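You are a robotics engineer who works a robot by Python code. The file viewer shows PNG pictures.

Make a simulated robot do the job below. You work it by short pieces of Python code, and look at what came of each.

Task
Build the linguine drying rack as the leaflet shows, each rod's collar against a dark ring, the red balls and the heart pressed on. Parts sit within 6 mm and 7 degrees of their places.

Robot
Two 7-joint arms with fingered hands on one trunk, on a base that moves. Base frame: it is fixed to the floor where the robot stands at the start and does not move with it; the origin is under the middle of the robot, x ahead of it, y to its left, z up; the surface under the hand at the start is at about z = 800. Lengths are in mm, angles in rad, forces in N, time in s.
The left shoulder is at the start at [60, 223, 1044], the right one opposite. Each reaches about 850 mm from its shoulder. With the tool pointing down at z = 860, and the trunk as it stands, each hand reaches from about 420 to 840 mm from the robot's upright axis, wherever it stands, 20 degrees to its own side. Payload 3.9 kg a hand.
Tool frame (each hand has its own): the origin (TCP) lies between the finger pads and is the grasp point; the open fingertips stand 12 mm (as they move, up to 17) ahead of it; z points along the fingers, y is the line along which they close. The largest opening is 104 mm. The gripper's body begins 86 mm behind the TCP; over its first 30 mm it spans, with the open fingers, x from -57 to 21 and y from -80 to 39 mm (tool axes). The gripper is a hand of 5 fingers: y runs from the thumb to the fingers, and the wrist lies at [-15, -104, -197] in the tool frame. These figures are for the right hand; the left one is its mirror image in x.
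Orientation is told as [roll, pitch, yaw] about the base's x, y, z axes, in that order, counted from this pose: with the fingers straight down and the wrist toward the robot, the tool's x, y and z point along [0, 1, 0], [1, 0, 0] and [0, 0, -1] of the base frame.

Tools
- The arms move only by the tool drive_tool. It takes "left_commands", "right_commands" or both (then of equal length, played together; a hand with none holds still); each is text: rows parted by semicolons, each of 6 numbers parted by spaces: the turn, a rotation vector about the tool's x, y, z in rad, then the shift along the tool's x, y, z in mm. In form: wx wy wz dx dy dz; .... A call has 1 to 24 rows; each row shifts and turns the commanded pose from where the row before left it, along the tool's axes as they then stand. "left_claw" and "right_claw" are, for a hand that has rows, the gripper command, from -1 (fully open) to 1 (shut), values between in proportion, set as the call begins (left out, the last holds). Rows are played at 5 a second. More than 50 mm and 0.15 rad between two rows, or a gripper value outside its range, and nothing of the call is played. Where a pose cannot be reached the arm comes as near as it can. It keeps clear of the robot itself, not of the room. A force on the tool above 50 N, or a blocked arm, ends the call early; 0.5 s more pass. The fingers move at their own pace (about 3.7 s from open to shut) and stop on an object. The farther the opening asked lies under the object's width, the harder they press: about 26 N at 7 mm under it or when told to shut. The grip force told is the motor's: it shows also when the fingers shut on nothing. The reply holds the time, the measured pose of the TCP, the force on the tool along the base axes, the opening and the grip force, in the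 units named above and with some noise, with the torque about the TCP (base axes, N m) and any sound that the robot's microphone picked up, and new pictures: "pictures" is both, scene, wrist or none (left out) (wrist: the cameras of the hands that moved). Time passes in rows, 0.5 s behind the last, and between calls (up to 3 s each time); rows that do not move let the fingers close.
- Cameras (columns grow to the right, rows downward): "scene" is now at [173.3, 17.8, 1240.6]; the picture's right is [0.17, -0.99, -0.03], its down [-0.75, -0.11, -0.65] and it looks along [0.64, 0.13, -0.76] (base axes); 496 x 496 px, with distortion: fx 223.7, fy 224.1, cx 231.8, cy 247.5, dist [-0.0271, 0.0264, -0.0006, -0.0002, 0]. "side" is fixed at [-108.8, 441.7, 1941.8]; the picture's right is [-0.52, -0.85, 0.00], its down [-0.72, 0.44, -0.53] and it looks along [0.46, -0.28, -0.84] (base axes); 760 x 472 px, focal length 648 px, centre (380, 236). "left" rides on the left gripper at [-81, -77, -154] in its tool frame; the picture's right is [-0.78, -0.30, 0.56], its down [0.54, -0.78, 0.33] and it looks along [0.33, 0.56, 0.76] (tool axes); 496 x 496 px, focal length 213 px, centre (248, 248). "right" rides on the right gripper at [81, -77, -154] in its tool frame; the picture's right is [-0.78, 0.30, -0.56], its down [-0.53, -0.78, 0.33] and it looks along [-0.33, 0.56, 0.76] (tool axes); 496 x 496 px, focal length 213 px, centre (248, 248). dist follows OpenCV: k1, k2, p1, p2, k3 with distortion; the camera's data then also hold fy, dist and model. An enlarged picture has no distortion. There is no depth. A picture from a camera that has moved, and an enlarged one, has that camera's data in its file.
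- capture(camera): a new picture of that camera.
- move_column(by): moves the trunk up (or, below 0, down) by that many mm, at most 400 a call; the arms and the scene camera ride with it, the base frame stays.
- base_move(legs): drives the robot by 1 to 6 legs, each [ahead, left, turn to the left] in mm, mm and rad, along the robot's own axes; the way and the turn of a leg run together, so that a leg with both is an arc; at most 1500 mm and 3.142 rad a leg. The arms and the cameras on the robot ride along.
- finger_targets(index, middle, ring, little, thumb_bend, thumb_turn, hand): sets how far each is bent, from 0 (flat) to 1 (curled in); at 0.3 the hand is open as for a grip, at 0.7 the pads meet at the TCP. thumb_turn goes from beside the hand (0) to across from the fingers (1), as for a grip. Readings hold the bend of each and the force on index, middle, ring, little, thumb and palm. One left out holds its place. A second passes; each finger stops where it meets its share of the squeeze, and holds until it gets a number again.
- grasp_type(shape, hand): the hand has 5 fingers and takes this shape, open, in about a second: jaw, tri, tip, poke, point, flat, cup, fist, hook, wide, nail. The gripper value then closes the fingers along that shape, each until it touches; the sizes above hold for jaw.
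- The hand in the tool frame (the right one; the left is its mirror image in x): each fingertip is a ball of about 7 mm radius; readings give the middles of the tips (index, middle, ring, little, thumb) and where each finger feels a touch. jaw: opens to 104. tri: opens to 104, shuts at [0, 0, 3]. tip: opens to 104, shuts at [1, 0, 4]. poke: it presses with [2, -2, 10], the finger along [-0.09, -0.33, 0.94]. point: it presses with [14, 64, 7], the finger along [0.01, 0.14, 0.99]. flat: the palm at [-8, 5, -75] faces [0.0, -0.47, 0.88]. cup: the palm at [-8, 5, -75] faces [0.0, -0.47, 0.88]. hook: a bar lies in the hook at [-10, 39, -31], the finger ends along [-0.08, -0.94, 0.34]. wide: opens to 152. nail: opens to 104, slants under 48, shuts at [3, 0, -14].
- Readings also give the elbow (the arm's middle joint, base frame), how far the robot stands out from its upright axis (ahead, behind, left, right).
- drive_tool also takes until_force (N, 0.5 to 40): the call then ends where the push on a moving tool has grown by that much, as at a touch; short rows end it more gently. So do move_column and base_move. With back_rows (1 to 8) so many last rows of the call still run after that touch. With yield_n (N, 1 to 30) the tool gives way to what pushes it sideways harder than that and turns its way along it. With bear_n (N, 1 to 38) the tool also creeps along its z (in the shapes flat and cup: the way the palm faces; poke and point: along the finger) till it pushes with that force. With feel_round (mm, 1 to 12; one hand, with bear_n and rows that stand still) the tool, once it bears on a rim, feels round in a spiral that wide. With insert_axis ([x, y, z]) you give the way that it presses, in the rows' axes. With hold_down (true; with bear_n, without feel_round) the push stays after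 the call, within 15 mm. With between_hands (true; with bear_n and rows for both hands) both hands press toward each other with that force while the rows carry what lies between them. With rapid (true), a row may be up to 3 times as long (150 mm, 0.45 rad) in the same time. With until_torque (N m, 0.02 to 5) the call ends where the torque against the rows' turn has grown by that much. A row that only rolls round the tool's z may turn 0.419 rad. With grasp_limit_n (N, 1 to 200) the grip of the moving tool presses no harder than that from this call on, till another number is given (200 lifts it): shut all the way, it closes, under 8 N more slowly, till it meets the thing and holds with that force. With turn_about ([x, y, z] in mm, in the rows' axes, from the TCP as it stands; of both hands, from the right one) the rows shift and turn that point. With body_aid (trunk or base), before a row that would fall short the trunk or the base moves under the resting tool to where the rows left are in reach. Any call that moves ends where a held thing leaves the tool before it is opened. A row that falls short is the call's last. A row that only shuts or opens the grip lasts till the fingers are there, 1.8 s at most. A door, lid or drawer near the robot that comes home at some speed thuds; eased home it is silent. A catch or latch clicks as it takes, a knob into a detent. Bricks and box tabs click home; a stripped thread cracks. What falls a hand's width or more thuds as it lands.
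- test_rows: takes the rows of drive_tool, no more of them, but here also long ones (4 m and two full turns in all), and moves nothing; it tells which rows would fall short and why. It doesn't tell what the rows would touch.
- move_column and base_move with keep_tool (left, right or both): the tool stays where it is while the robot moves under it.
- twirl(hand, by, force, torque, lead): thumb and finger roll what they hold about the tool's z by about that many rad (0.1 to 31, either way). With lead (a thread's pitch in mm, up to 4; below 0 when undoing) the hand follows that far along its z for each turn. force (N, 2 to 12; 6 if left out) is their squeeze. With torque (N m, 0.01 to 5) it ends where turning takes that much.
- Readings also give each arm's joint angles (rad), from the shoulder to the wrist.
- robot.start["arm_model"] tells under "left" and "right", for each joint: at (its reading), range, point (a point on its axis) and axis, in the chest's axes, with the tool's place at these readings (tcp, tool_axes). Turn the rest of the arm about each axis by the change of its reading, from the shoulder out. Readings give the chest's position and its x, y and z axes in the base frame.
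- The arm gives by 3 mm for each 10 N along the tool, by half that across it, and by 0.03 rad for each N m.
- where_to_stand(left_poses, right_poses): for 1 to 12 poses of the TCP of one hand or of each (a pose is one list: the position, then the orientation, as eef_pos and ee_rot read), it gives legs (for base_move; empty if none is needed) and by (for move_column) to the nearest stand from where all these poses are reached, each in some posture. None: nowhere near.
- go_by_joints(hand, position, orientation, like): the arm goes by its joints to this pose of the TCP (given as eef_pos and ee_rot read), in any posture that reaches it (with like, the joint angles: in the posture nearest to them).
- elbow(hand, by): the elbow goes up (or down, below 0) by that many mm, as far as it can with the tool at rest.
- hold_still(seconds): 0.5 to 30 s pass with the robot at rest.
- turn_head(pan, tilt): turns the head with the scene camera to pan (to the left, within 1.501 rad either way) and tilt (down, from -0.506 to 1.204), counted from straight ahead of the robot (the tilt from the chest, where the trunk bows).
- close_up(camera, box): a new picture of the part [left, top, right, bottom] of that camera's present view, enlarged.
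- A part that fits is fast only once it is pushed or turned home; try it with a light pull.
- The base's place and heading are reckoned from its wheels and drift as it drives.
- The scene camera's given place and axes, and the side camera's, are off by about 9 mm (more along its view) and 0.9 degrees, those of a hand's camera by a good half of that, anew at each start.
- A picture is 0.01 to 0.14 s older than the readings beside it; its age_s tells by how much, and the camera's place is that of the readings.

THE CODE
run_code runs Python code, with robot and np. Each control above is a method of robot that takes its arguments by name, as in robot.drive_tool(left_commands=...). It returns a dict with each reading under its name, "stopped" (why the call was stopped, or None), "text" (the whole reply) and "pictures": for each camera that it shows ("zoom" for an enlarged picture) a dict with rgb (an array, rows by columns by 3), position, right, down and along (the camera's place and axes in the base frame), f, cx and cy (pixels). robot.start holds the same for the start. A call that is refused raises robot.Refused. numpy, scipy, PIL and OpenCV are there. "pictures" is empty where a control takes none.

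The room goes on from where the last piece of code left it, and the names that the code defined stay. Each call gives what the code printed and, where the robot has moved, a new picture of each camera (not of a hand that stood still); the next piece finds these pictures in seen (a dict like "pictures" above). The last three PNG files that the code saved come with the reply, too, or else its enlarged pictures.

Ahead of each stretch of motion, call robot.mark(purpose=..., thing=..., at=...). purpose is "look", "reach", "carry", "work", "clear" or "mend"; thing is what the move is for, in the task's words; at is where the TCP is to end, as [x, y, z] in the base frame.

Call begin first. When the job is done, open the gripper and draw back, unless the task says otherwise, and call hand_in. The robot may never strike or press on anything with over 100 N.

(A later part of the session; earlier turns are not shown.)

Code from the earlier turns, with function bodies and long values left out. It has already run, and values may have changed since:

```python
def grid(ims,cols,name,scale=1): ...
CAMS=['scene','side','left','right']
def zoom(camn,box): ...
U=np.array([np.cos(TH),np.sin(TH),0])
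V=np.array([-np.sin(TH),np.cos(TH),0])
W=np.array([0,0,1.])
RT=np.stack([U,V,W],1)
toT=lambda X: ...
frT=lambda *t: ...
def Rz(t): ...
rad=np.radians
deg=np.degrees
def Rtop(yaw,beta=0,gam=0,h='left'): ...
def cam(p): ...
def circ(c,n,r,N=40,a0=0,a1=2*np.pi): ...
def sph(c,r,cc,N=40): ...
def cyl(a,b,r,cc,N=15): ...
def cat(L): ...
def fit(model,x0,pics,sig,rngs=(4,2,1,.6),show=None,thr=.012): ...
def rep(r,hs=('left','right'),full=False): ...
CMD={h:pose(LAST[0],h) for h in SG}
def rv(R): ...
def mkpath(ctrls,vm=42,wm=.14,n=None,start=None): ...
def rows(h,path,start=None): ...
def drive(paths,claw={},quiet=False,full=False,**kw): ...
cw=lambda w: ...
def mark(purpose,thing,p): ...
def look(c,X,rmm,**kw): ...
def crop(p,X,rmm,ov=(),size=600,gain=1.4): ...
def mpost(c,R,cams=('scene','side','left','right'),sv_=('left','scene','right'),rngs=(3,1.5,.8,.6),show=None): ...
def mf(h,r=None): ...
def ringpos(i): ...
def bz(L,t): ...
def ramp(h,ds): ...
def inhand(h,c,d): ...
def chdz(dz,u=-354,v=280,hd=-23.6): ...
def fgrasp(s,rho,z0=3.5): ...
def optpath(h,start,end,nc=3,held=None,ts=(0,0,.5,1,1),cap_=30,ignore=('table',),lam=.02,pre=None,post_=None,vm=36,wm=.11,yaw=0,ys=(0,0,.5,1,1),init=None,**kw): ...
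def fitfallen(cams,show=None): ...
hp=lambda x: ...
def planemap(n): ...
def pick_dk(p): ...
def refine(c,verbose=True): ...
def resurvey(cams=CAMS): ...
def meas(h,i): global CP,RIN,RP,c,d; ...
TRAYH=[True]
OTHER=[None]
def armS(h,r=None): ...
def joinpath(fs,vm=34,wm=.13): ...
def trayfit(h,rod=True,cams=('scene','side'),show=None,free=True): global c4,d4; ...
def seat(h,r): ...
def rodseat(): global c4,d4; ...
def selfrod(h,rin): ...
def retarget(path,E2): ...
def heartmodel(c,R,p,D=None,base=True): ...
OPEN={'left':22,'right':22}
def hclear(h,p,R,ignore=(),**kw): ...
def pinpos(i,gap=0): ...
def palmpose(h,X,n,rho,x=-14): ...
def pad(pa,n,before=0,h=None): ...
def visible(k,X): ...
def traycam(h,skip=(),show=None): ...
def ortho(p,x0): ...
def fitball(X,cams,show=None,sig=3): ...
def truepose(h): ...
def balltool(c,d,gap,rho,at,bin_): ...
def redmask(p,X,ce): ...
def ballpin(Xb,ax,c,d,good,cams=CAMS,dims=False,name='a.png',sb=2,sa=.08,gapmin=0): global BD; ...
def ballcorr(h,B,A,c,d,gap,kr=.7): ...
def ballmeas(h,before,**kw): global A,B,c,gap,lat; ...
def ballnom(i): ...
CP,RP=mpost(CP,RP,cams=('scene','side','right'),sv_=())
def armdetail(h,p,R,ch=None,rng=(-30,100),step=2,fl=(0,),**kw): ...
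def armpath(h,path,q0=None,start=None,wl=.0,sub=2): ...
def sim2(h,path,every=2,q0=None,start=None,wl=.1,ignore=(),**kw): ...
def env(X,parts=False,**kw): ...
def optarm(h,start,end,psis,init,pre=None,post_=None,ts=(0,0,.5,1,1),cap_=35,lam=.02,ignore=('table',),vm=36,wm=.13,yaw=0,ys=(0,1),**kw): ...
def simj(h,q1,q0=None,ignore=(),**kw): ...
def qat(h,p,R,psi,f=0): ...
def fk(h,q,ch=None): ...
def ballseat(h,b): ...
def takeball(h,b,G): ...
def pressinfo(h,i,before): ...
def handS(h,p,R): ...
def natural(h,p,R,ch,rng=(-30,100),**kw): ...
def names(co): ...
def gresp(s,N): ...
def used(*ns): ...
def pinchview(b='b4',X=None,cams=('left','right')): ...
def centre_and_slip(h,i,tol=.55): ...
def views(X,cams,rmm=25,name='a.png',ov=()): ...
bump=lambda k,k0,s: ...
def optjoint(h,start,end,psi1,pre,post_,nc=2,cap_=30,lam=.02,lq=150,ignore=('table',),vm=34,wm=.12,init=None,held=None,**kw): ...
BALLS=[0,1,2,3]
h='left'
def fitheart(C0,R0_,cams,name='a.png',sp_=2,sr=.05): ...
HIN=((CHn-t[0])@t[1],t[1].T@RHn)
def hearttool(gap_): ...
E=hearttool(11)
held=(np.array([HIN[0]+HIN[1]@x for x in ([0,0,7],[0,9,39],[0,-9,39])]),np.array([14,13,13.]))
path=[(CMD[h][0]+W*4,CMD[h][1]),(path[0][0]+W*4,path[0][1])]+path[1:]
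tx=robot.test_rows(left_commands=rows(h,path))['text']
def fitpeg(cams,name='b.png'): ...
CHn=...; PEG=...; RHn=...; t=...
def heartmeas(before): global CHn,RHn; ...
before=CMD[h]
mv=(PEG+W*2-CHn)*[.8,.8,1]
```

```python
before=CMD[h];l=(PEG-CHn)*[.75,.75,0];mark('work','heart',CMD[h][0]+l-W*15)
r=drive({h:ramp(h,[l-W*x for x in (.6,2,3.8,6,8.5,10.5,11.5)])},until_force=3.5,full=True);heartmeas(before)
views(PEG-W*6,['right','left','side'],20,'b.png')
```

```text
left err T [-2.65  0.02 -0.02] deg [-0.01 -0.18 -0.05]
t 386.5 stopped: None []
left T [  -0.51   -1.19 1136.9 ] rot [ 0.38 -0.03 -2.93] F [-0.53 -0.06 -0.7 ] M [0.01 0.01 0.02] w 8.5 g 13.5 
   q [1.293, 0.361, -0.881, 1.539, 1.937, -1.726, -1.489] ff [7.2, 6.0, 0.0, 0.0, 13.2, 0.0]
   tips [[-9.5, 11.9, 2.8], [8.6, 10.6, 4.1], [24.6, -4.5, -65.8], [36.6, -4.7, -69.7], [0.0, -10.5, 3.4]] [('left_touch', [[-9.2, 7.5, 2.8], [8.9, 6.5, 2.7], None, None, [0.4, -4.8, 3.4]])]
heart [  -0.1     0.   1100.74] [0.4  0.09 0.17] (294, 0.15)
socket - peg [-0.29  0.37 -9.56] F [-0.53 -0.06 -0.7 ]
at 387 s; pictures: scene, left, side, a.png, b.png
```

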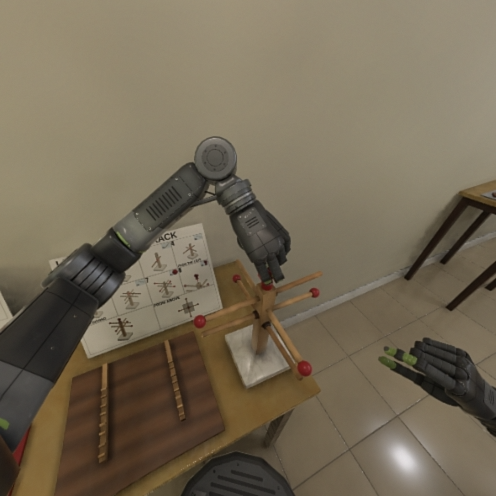

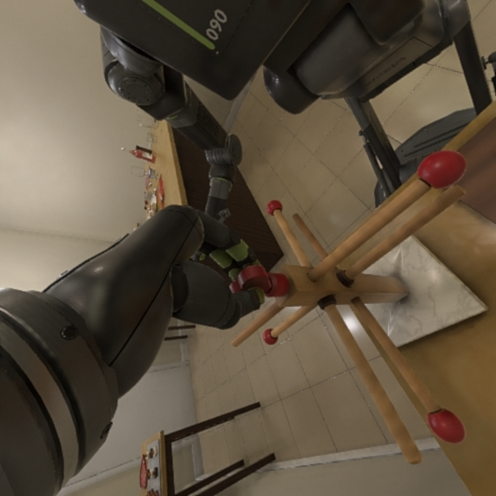

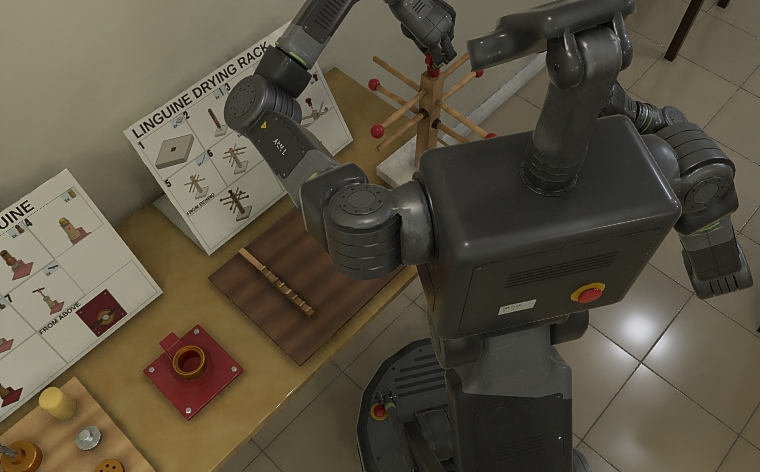

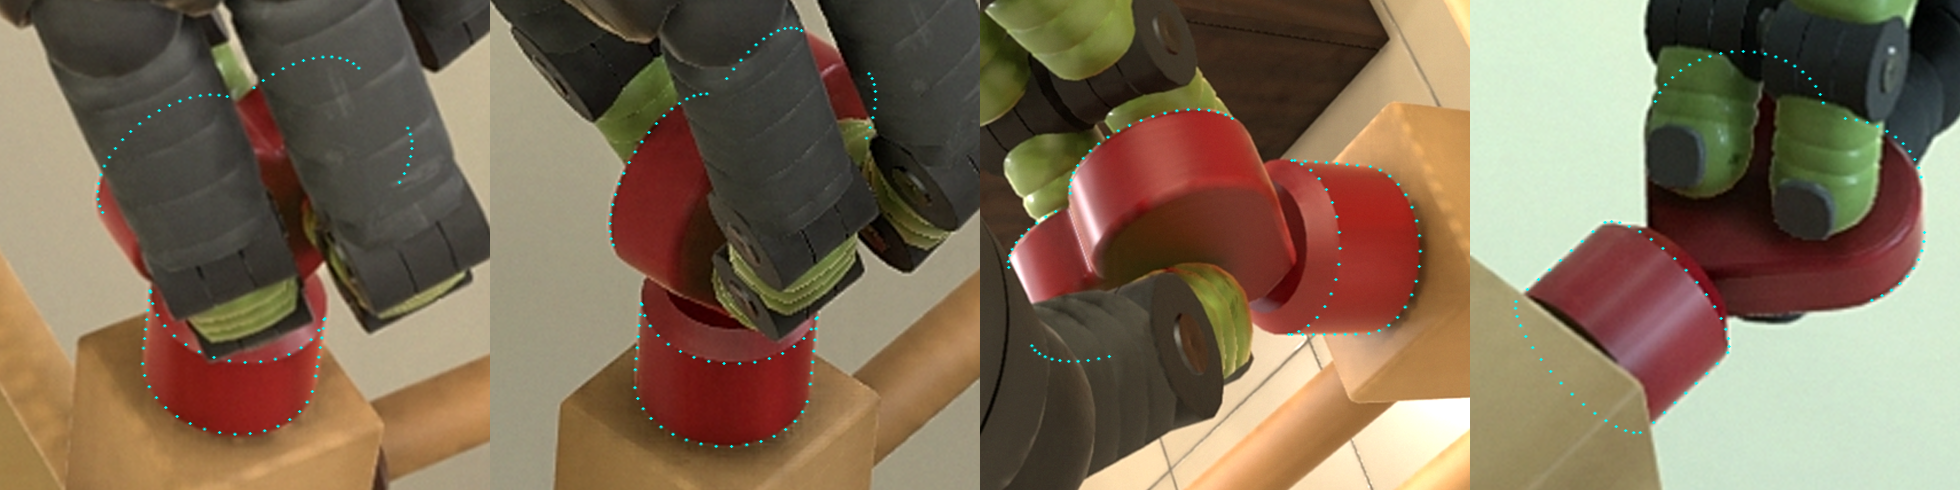

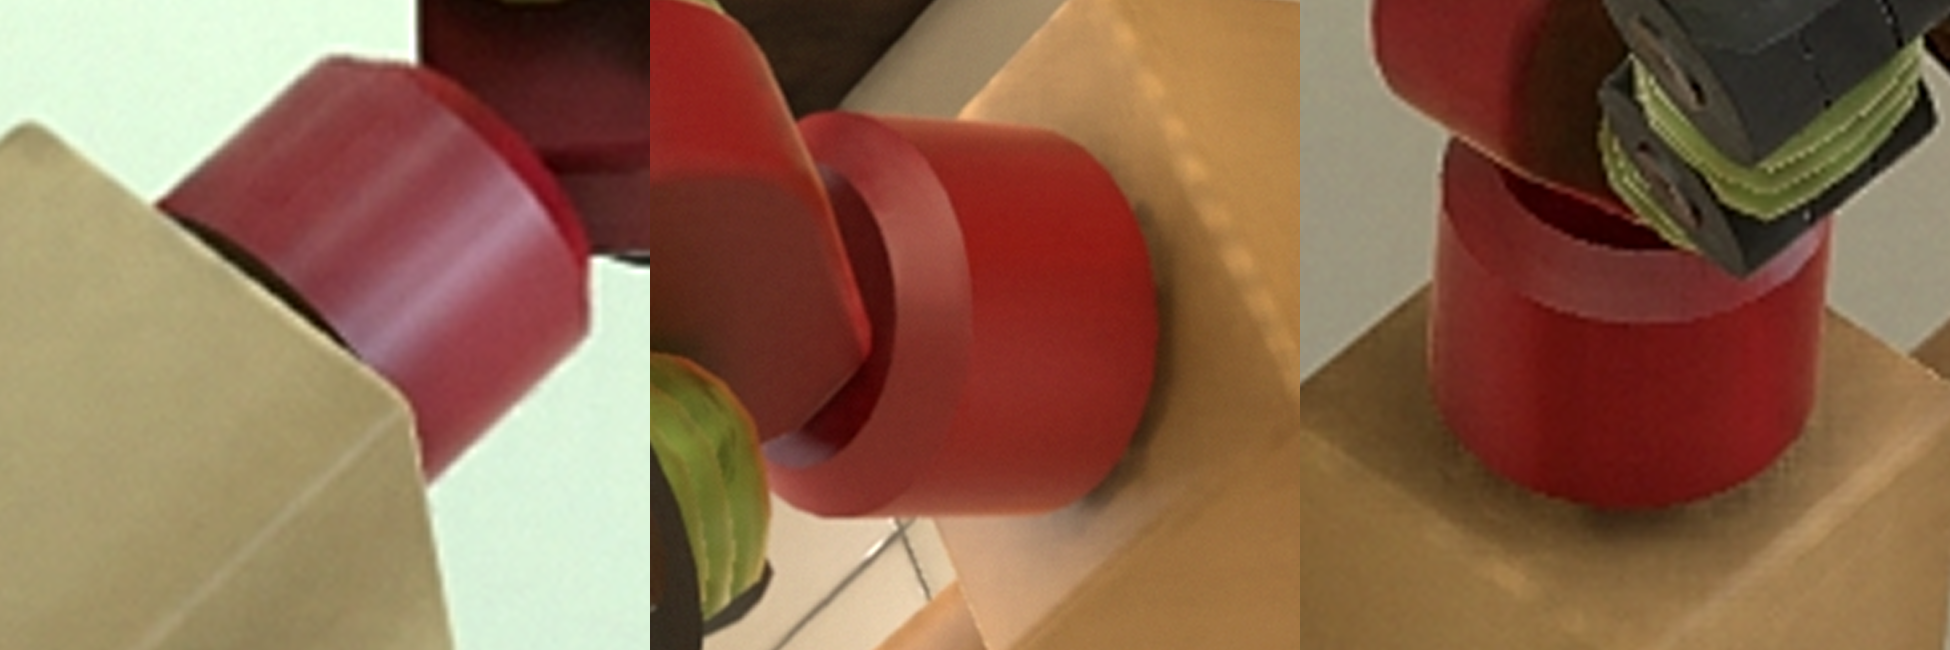

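```python
before=CMD[h]
r=drive({h:ramp(h,[-W*x for x in (.4,1.3,2.4,3.5,4.5,5.5,5.5,5.5)])},claw={h:1},grasp_limit_n=22,until_force=10,full=True);print(seat(h,r))
CHn=CHn+W*2.8;heartmeas(before)
views(PEG-W*6,['right','left','side'],20,'b.png')
```

```text
left err T [-1.24  0.26  4.78] deg [-0.19 -0.29 -0.1 ]
t 388.3 stopped: None ['heard: snap']
left T [   0.9    -0.95 1136.2 ] rot [ 0.39 -0.03 -2.93] F [0.09 1.11 5.3 ] M [0.05 0.02 0.01] w 7.5 g 22.6 
   q [1.288, 0.363, -0.881, 1.541, 1.934, -1.723, -1.494] ff [11.0, 10.2, 0.0, 0.0, 21.2, 0.0]
   tips [[-8.4, 11.3, 4.5], [8.6, 10.6, 4.1], [24.6, -4.5, -65.8], [36.6, -4.7, -69.7], [-0.3, -8.9, 3.0]] [('left_touch', [[-8.2, 6.9, 2.9], [9.0, 6.1, 2.7], None, None, [0.3, -4.8, 2.8]])]
([-1.6, -1.4, -0.2], [2.9, 2.7, 2.8])
heart [  -0.06    0.04 1098.76] [ 0.45 -0.42  0.93] (294, 0.12)
socket - peg [ -0.25   0.41 -11.54] F [0.15 0.32 5.5 ]
at 388 s; pictures: scene, side, a.png, b.png
```

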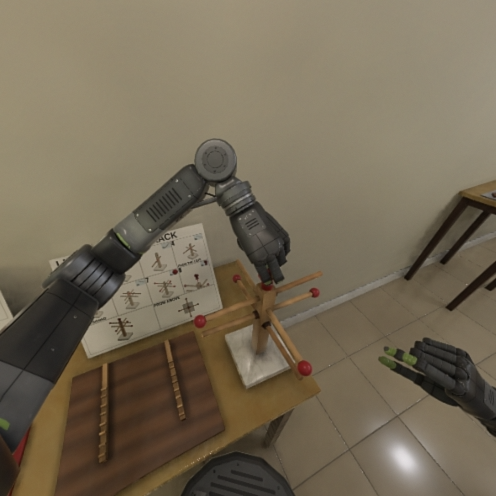

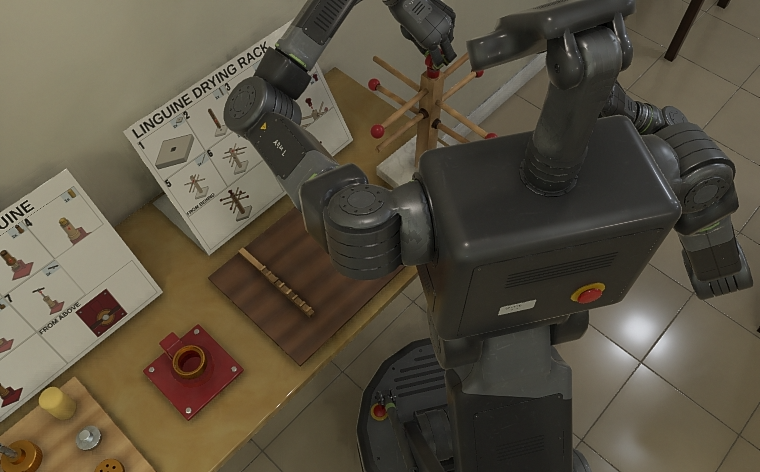

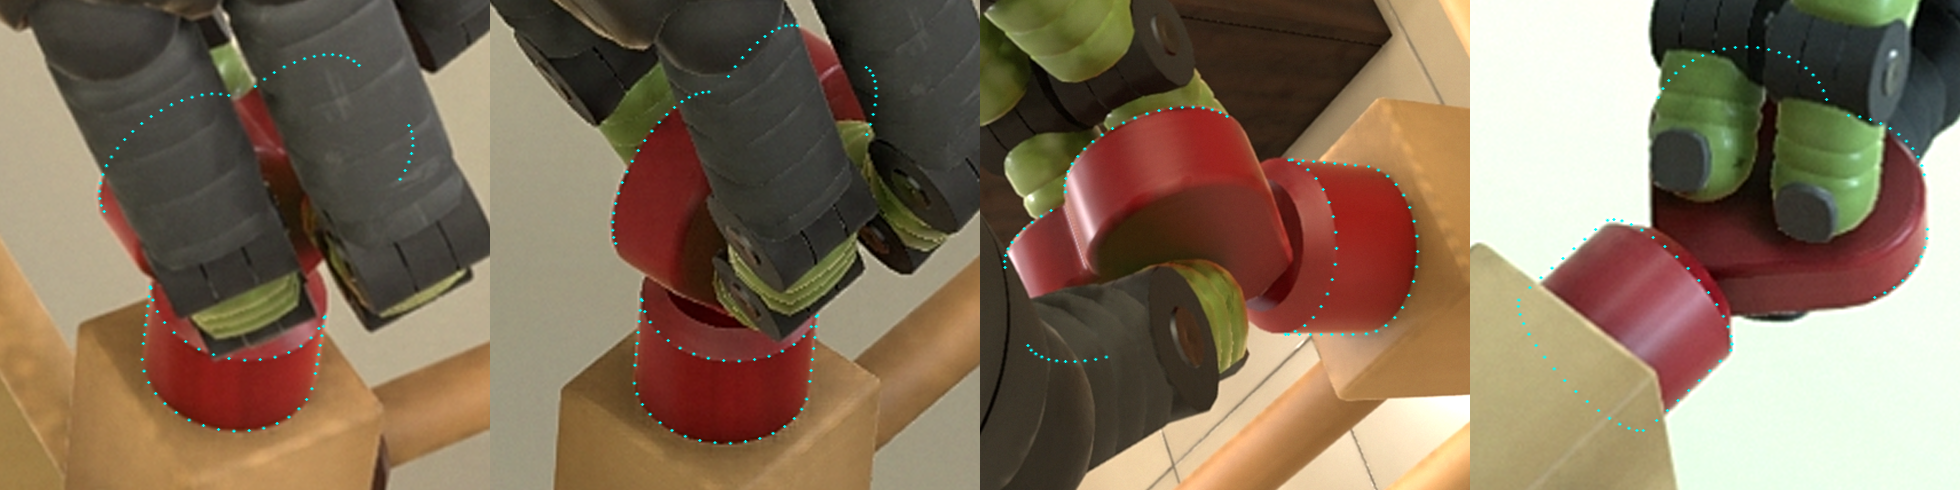

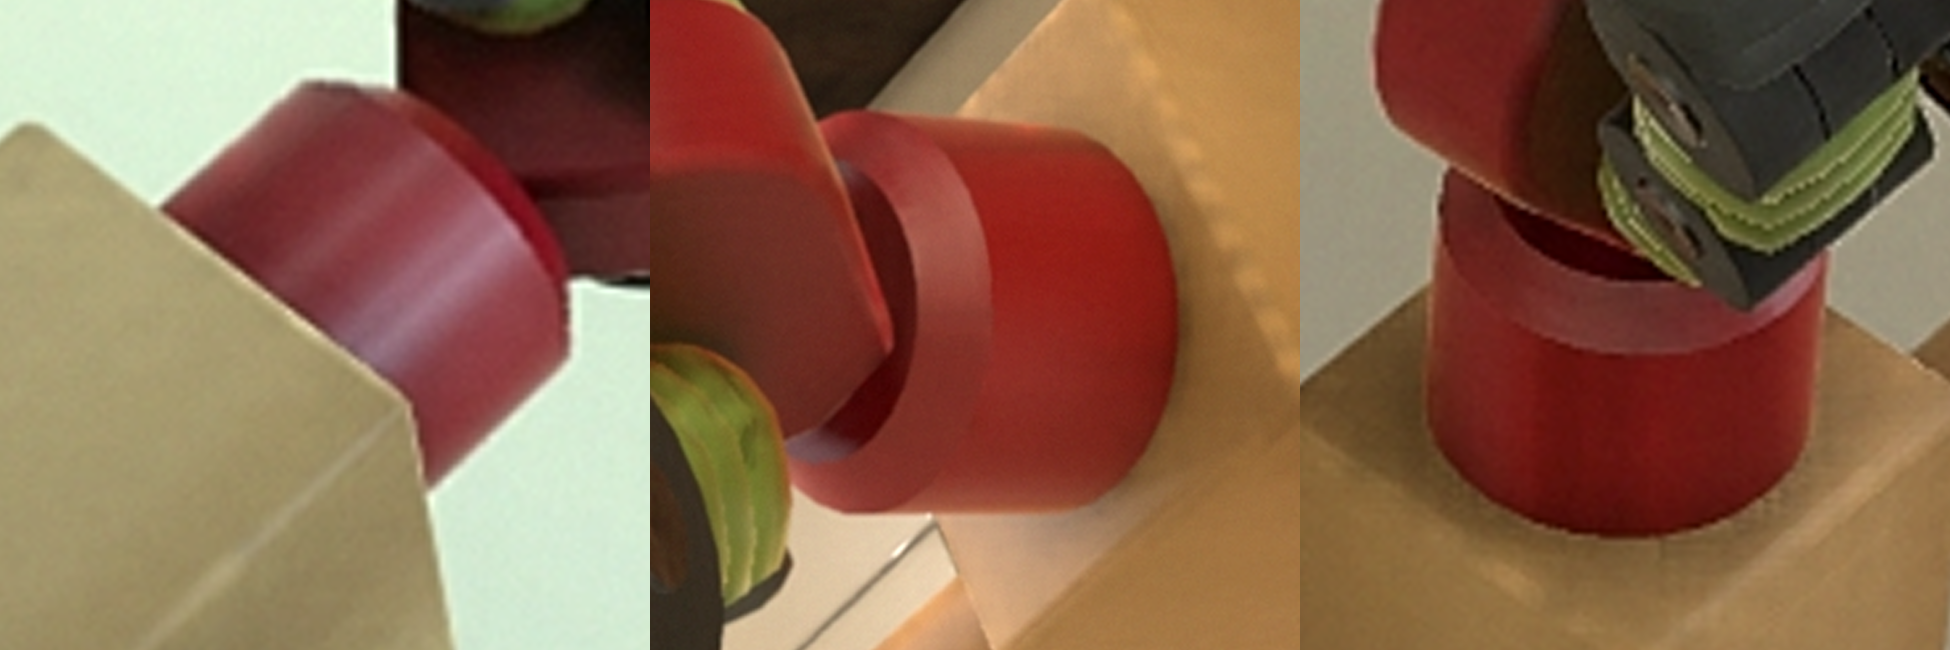

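```python
mark('work','heart',CMD[h][0]+W*5.2)
r=drive({h:ramp(h,[W*x for x in (1.8,3.6,4.7,5.2,5.2,5.2,5.2)])},full=True);heartmeas(CMD[h])
OPEN[h]=34;S0=(CMD[h][0]-W*1.3,CMD[h][1]);EL=(frT(-10,290,1170),Rtop(185,45,0,h))
pl=mkpath({h:[(S0[0]+W*70+V*10,S0[1]),(S0[0]+W*70+V*130,S0[1]),EL]},start={h:S0},vm=32)[h];sim2(h,pl,wl=.3,balls=BALLS,every=1,start=S0)
```

```text
left err T [-1.21  0.77 -1.22] deg [-0.07 -0.18 -0.04]
t 389.8 stopped: None []
left T [   0.93   -0.44 1135.4 ] rot [ 0.38 -0.03 -2.93] F [-1.47  1.85 -5.7 ] M [-0.01  0.01  0.01] w 7.6 g 22.0 
   q [1.292, 0.36, -0.881, 1.538, 1.934, -1.728, -1.492] ff [10.8, 9.5, 0.0, 0.0, 18.9, 0.0]
   tips [[-7.9, 12.4, 4.0], [8.6, 10.6, 4.1], [24.6, -4.5, -65.8], [36.6, -4.7, -69.7], [-1.8, -10.0, 3.1]] [('left_touch', [[-8.6, 7.2, 2.3], [9.1, 6.4, 3.1], None, None, [-0.1, -5.1, 2.7]])]
heart [   0.24   -0.25 1098.6 ] [ 0.4  -0.54  0.38] (295, 0.16)
socket - peg [  0.04   0.12 -11.7 ] F [-1.22  0.92 -5.87]
0 [   2.    3. 1150.] [ 1.35  0.39 -0.92  1.52  2.   -1.71 -1.5 ] psi 57 jm 0.29 arm ball4 154 self 268 hand post 27 
1 [   2.   22. 1173.] [ 1.4   0.45 -0.93  1.57  2.07 -1.71 -1.47] psi 60 jm 0.30 arm ball4 179 self 270 hand post 51 
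2 [   2.   50. 1186.] [ 1.42  0.54 -0.94  1.65  2.14 -1.68 -1.46] psi 61 jm 0.32 arm ball4 202 self 250 hand post 73 
3 [   1.   80. 1191.] [ 1.43  0.65 -0.94  1.75  2.2  -1.65 -1.47] psi 63 jm 0.35 arm leaf 214 self 232 hand post 92 
4 [  -0.  110. 1193.] [ 1.42  0.77 -0.92  1.84  2.25 -1.62 -1.49] psi 64 jm 0.39 arm leaf 216 self 216 hand ball4 105 
5 [  -1.  141. 1193.] [ 1.39  0.89 -0.9   1.93  2.3  -1.59 -1.52] psi 65 jm 0.42 arm leaf 223 self 202 hand ball4 100 
6 [  -3.  171. 1190.] [ 1.34  1.02 -0.85  2.02  2.35 -1.55 -1.58] psi 66 jm 0.46 arm leaf 234 self 184 hand ball4 101 
7 [  -4.  202. 1186.] [ 1.28  1.17 -0.81  2.09  2.41 -1.51 -1.68] psi 68 jm 0.42 arm wall 244 self 168 hand ball4 107 
8 [  -6.  232. 1182.] [ 1.19  1.35 -0.76  2.15  2.48 -1.45 -1.82] psi 72 jm 0.36 arm wall 249 self 157 hand ball4 119 
9 [  -8.  262. 1176.] [ 1.28  1.56 -0.94  2.2   2.59 -1.39 -2.04] psi 79 jm 0.27 arm wall 254 self 150 hand ball4 133 
10 [  -9.  281. 1172.] [ 0.22  1.18  0.36  2.23  2.42 -1.65 -1.78] psi 53 jm 0.29 arm press 178 self 148 hand ball4 145 
11 [ -10.  290. 1170.] [ 0.13  1.15  0.46  2.23  2.42 -1.68 -1.78] psi 51 jm 0.28 arm press 165 self 148 hand ball4 150
at 390 s; pictures: scene, side, a.png
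```

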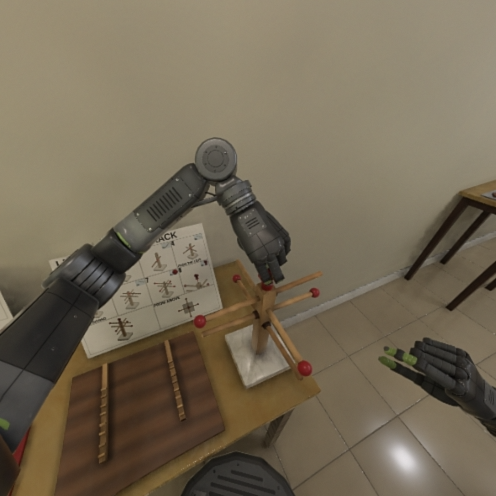

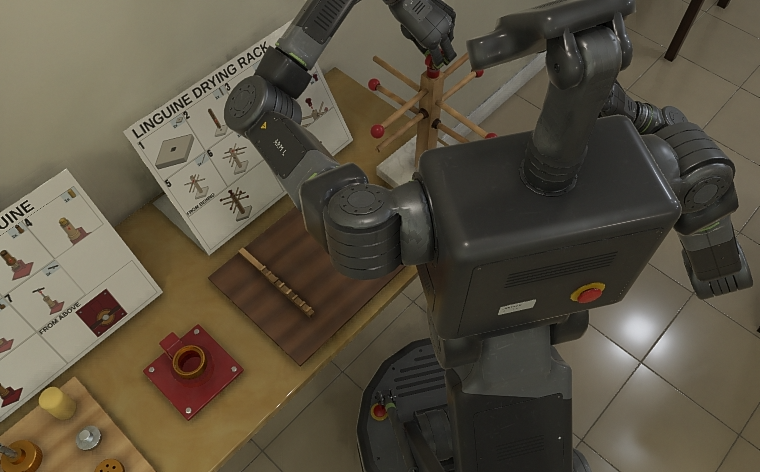

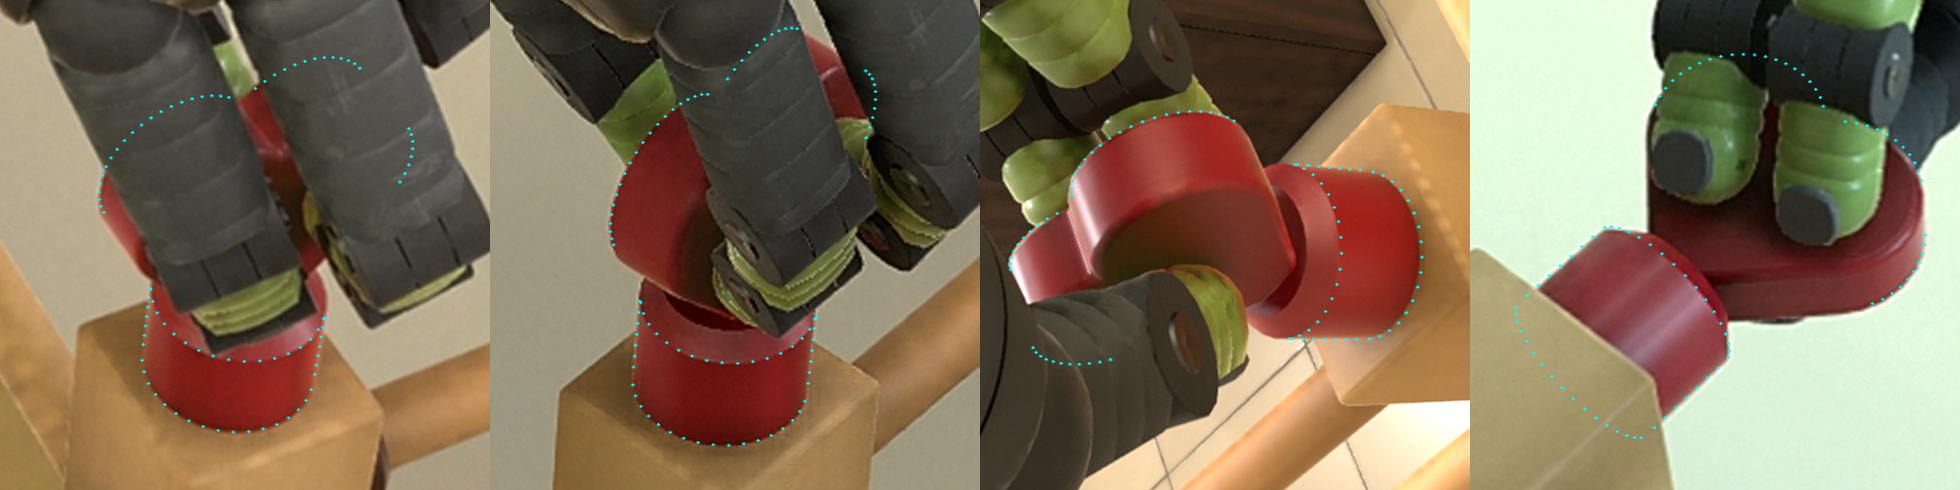

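```python
S0=(CMD[h][0]-W*2.7-U*.5,CMD[h][1]);EL=(frT(15,195,1195),Rtop(177,32,0,h))
pl=mkpath({h:[(S0[0]+W*75+V*10,S0[1]),(S0[0]+W*70+V*110,S0[1]),EL]},start={h:S0},vm=32)[h];sim2(h,pl,wl=.3,balls=BALLS,every=3,start=S0)
mark('clear','heart',EL[0])
r=drive({h:[S0]*3+pl},claw={h:cw(60)},full=True)
GOOD={k:refine(k,False) for k in CAMS};print(GOOD)
CHn,RHn=fitheart(CHn,RHn,CAMS)
for i,cs in ((0,('scene','side','left')),(1,('scene','right')),(2,('scene','right')),(3,('scene','side','left'))):
    bn,dn=ballnom(i)
    try: print(i+1,'off nominal',(fitball(bn,cs)-bn)@RT)
    except Exception as e: print(i,e)
ims=[]
for i,k in ((0,'scene'),(1,'scene'),(2,'left'),(3,'right')):
    rc,rd=ringpos(i);ims.append(crop(look(k,rc-rd*4,28),rc-rd*4,24,[cat([circ(rc,rd,9.7,24),circ(rc-rd*7.3,rd,9.7,24)])[0]],size=480,gain=1.8))
for i,k in ((0,'left'),(1,'scene'),(2,'scene'),(3,'scene')):
    bn,dn=ballnom(i);ims.append(crop(look(k,bn-dn*6,30),bn-dn*6,26,[],size=480,gain=1.8))
grid(ims,4,'b.png')
grid([zoom('side',[330,20,530,200]),zoom('right',[0,190,270,470])],2,'c.png',1.2)
```

```text
0 [   2.    2. 1149.] [ 1.35  0.39 -0.92  1.52  2.   -1.71 -1.5 ] psi 57 jm 0.30 arm ball4 153 self 267 hand post 26 
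3 [   4.   75. 1197.] [ 1.45  0.62 -0.95  1.7   2.21 -1.68 -1.47] psi 63 jm 0.32 arm leaf 216 self 233 hand post 94 
6 [  11.  166. 1198.] [ 1.41  0.96 -0.91  1.92  2.36 -1.64 -1.62] psi 66 jm 0.37 arm wall 222 self 199 hand ball4 105 
8 [  15.  195. 1195.] [ 1.38  1.09 -0.89  1.97  2.41 -1.62 -1.72] psi 68 jm 0.39 arm wall 219 self 189 hand ball4 110 
left err T [-0.17 -0.43 -0.3 ] deg [ 0.08 -0.12 -0.1 ]
t 393.4 stopped: None []
left T [  14.83  194.57 1194.7 ] rot [ 0.56  0.   -2.93] F [ 0.3  -0.81 -0.1 ] M [-0.01  0.   -0.03] w 60.6 g 0.0 
   q [1.108, 0.904, -0.485, 1.981, 2.29, -1.787, -1.525] ff [0.0, 0.0, 0.0, 0.1, 0.0, 0.0]
   tips [[-8.8, 36.4, 4.0], [9.3, 36.8, 4.5], [24.8, -7.7, -55.6], [37.1, -8.5, -61.2], [0.2, -37.9, 3.2]] []
{'scene': True, 'side': True, 'left': True, 'right': True}
heart [   0.2    -0.5  1097.96] [-0.05 -0.04  1.85] (271, 0.14)
ball [147.77   1.76 972.32] (156, 0.32)
1 off nominal [-0.09  0.42 -5.76]
ball [  -0.12 -147.79 1003.21] (114, 0.22)
2 off nominal [-1.52  0.12 -4.8 ]
ball [-147.61   -0.78 1033.19] (120, 0.17)
3 off nominal [ 0.22  0.68 -4.87]
ball [  -0.13  147.03 1062.86] (174, 0.2)
4 off nominal [ 1.25 -0.73 -5.27]
at 393 s; pictures: scene, left, side, a.png, b.png, c.png
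```

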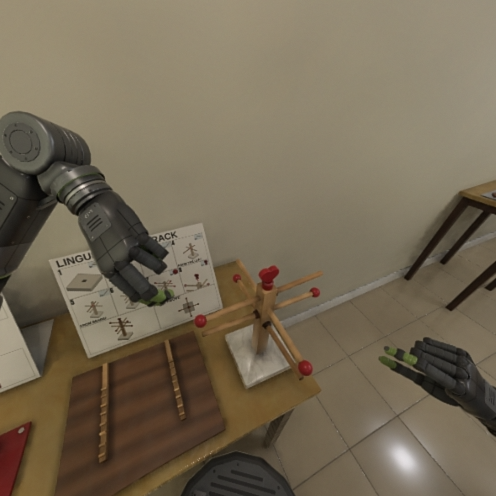

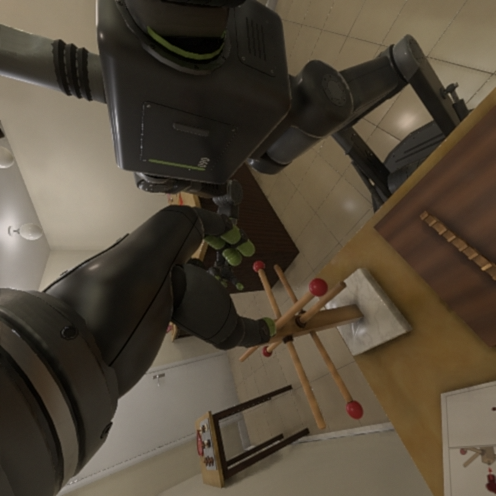

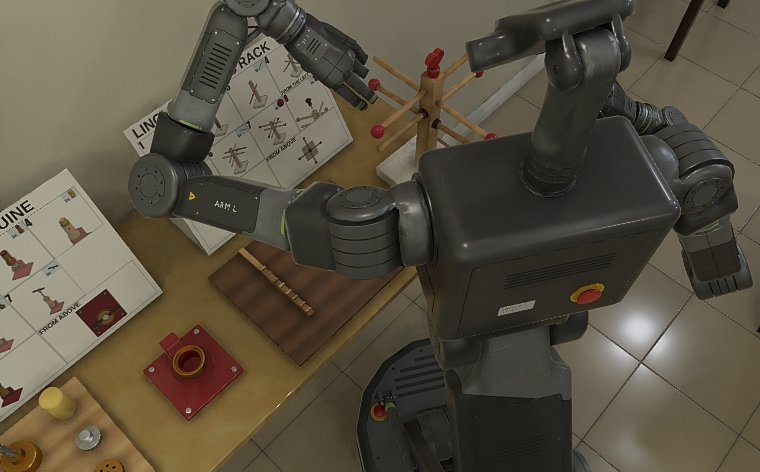

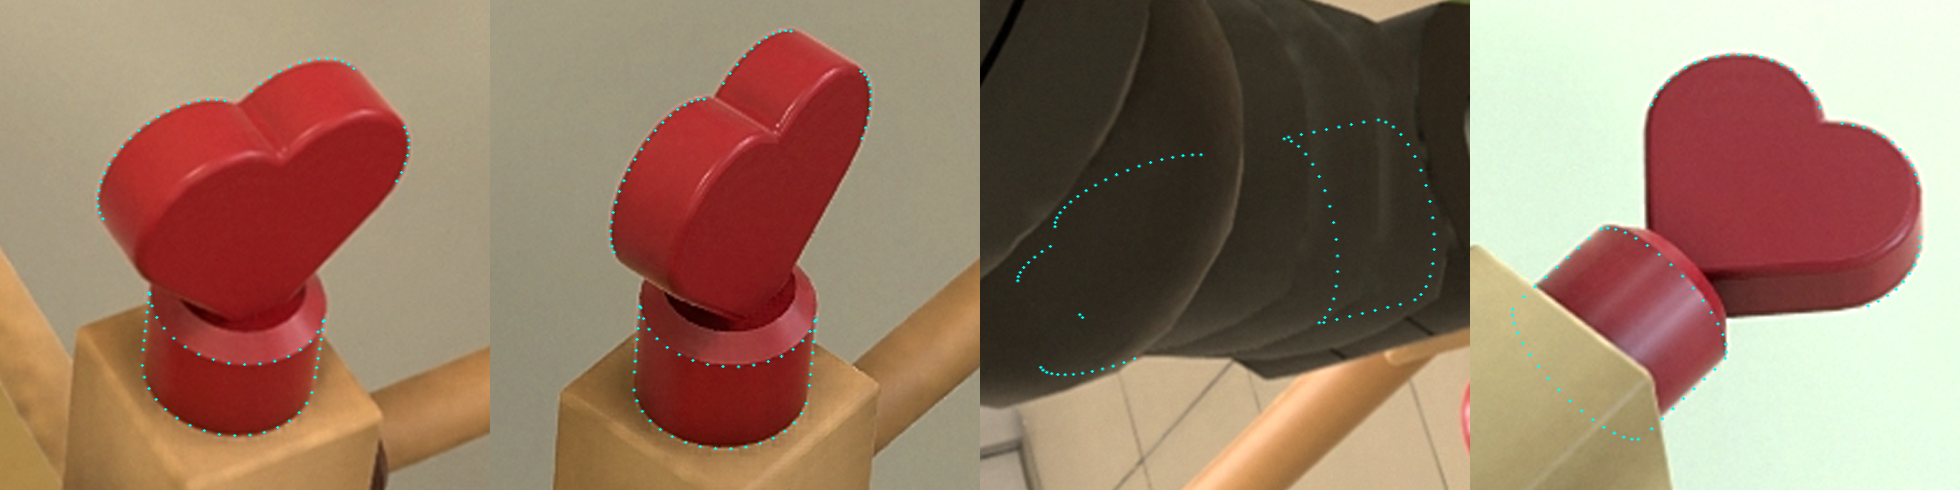

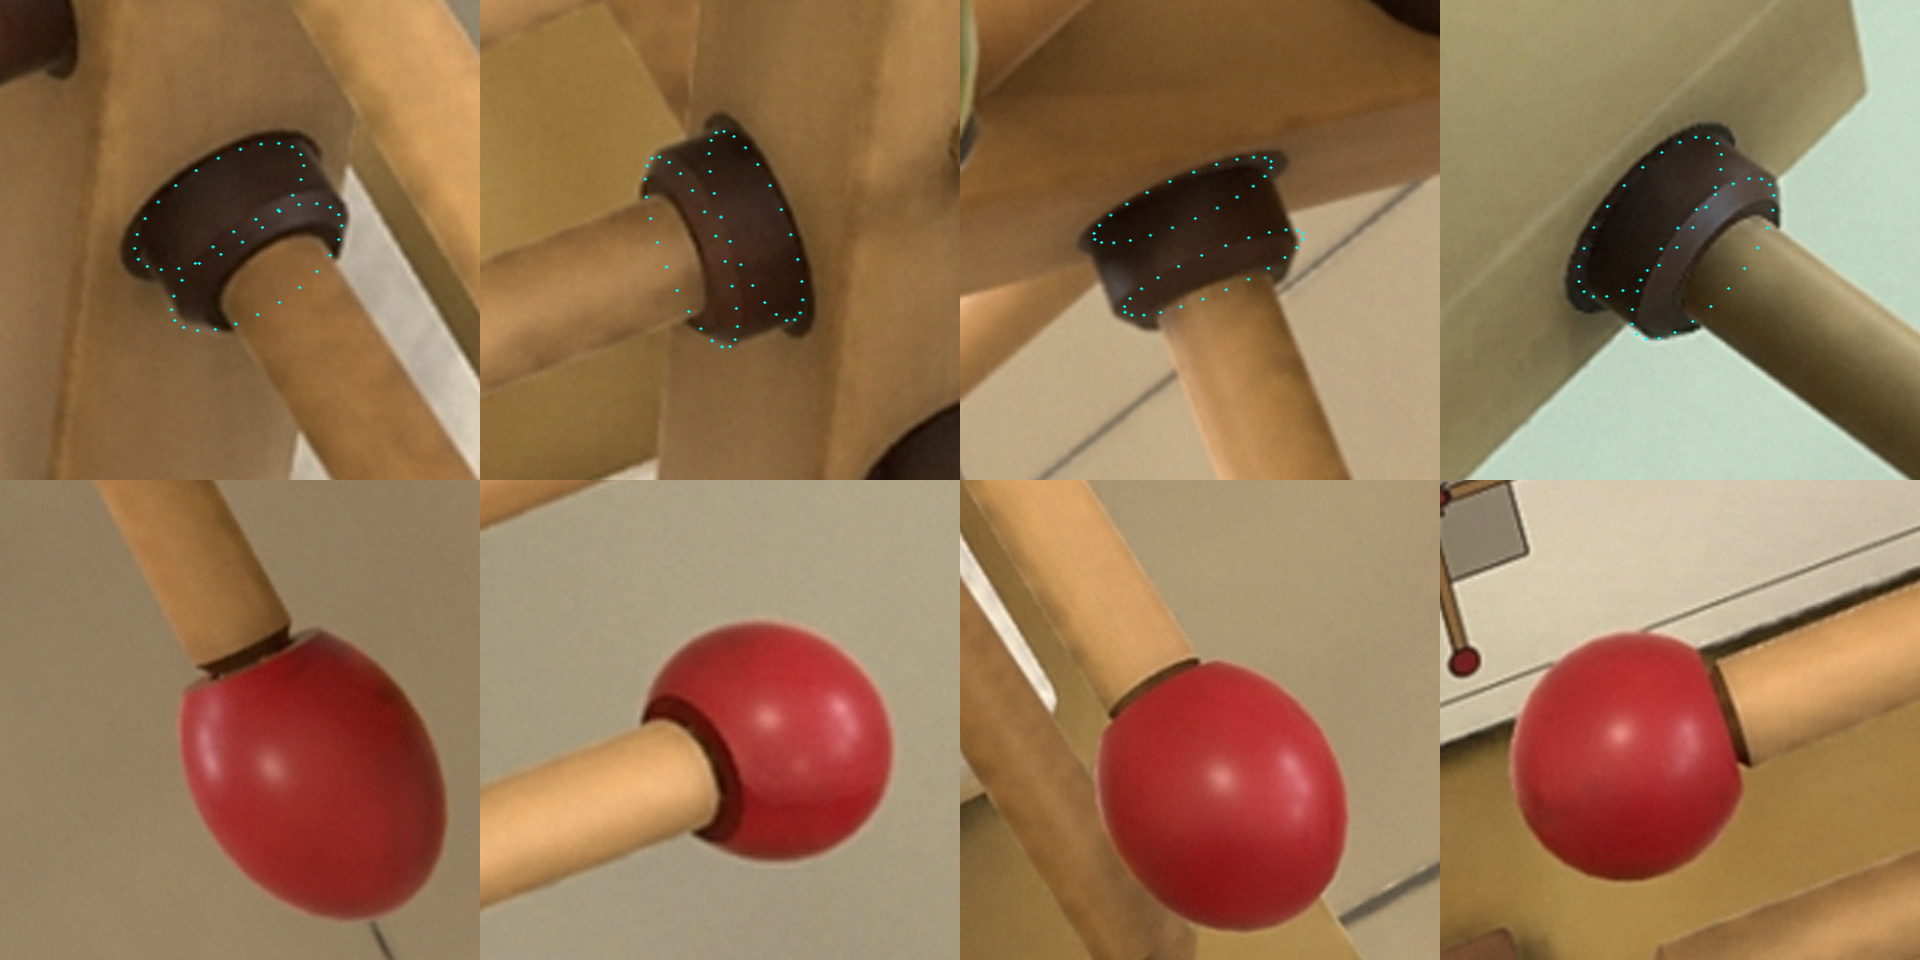

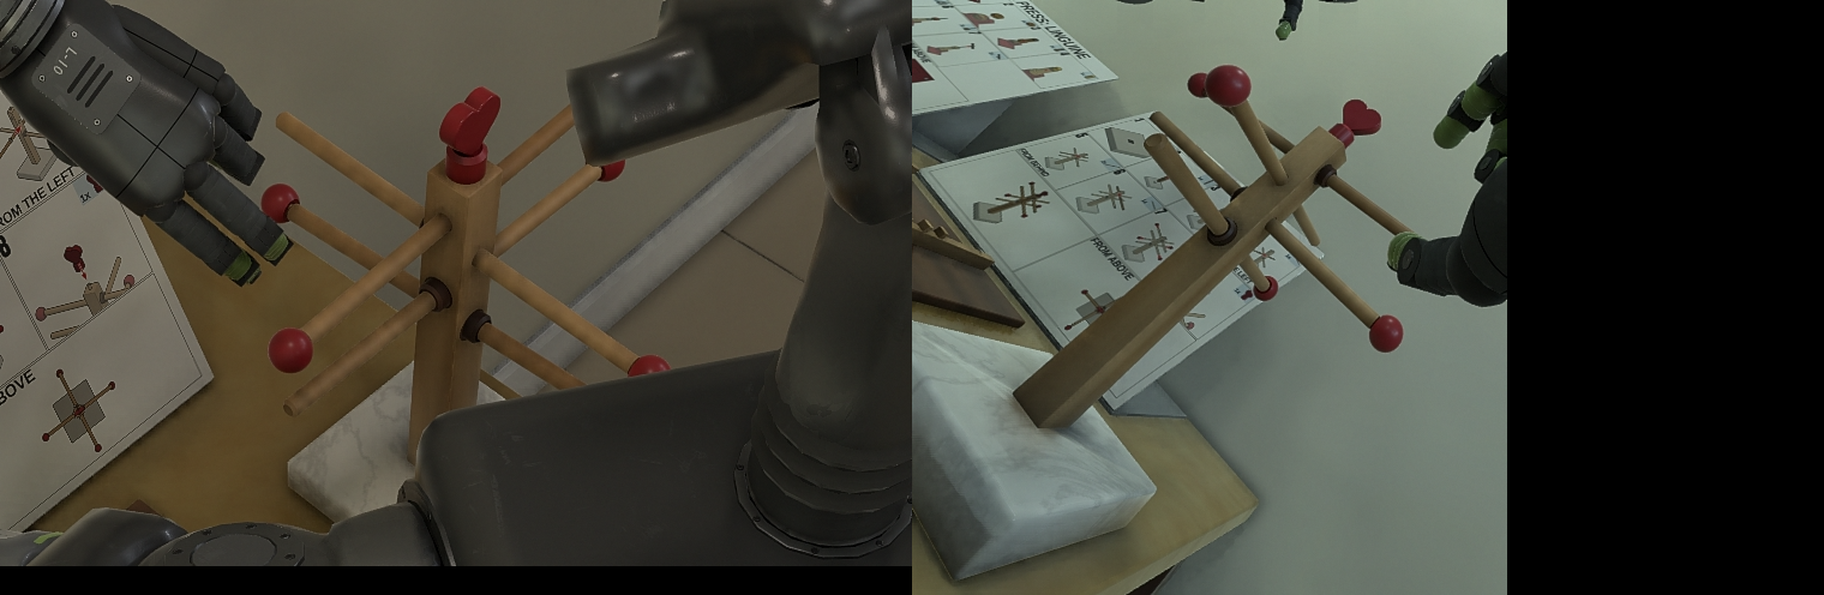

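```python
def allballs(name=None):
    for k in CAMS: refine(k,False)
    ims=[]
    for i,cs in ((0,('scene','side','right')),(1,('scene','right')),(2,('scene','right')),(3,('scene','side','right'))):
        bn,dn=ballnom(i);X=fitball(bn-W*5,cs);o=(X-bn)@RT;print('   ',i+1,'off nominal',o,'%.2f'%np.linalg.norm(o))
        for k in ('scene','right'):
            p=look(k,X,22);ims.append(crop(p,X,19,[sph(X,12.95,cam(p)[0],40)[0]],size=400,gain=1.8))
    grid(ims,4,'a.png')
allballs()
r=robot.hold_still(seconds=4);rep(r,[])
allballs()
CHn,RHn=fitheart(CHn,RHn,['scene','side','right'],name=None)
cp_,rp_=mpost(CP,RP,['scene','side','right'],sv_=())[:2];print(toT(cp_),deg(rv(RT.T@rp_)))
```

```text
ball [147.56   2.85 973.18] (160, 0.31)
    1 off nominal [-0.3   1.51 -4.91] 5.15
ball [  -0.04 -147.85 1003.3 ] (114, 0.21)
    2 off nominal [-1.44  0.06 -4.72] 4.93
ball [-147.7    -0.74 1033.31] (120, 0.19)
    3 off nominal [ 0.13  0.72 -4.75] 4.81
ball [  -0.12  147.5  1063.71] (160, 0.26)
    4 off nominal [ 1.25 -0.26 -4.42] 4.60
t 397.4 stopped: None []
ball [147.57   2.9  973.18] (155, 0.31)
    1 off nominal [-0.29  1.56 -4.91] 5.16
ball [  -0.1  -147.77 1003.17] (114, 0.21)
    2 off nominal [-1.5   0.13 -4.84] 5.07
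ball [-147.69   -0.79 1033.13] (120, 0.17)
    3 off nominal [ 0.14  0.67 -4.93] 4.97
ball [  -0.14  147.44 1063.59] (157, 0.26)
    4 off nominal [ 1.24 -0.32 -4.54] 4.72
heart [   0.21   -0.51 1097.98] [-0.12 -0.09  1.85] (251, 0.15)
post [ 0.13 -0.09  0.04] [ 0.03 -0.01  0.63] (559, 0.13)
[  0.13  -0.09 828.24] [ 0.03 -0.01  0.63]
at 397 s; pictures: scene, side, a.png
```

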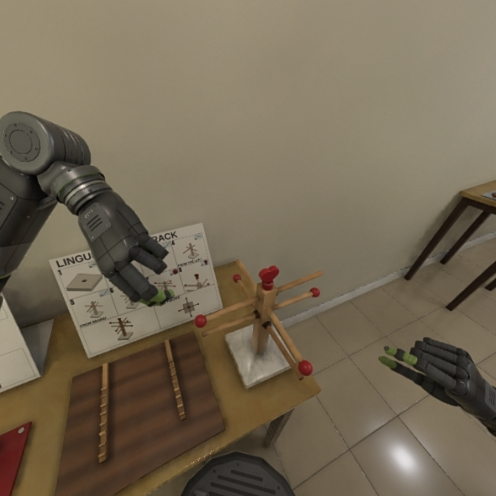

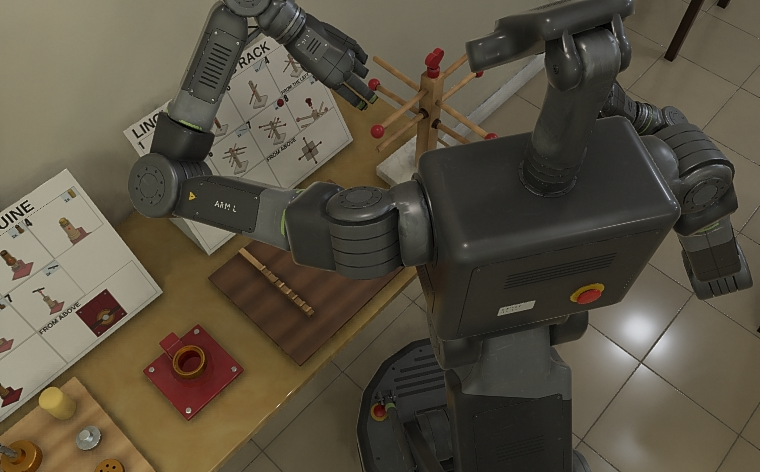

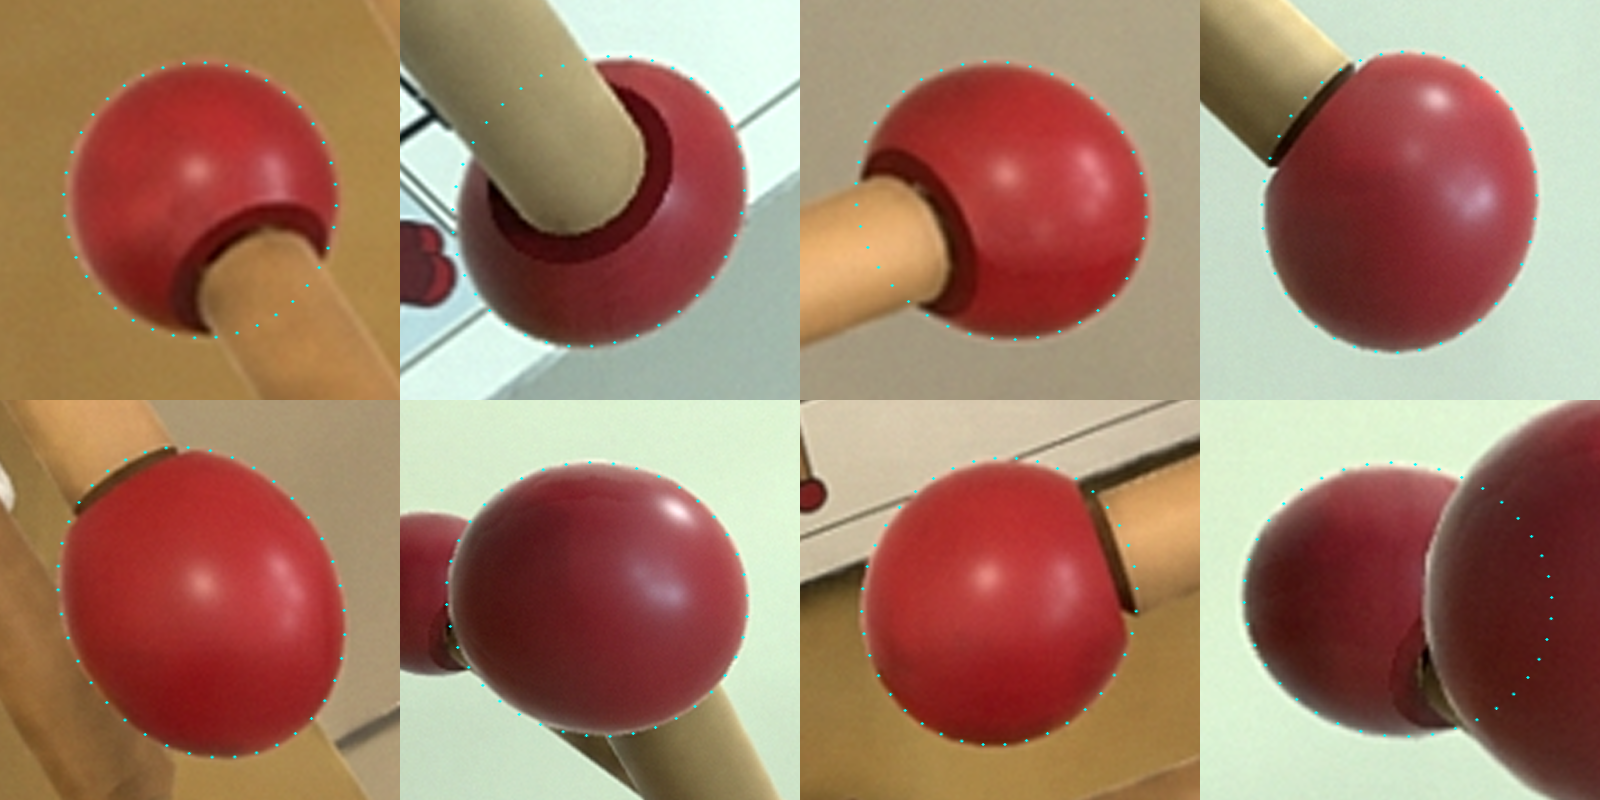

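Request:
hand_in()

```text
Handed in.
```

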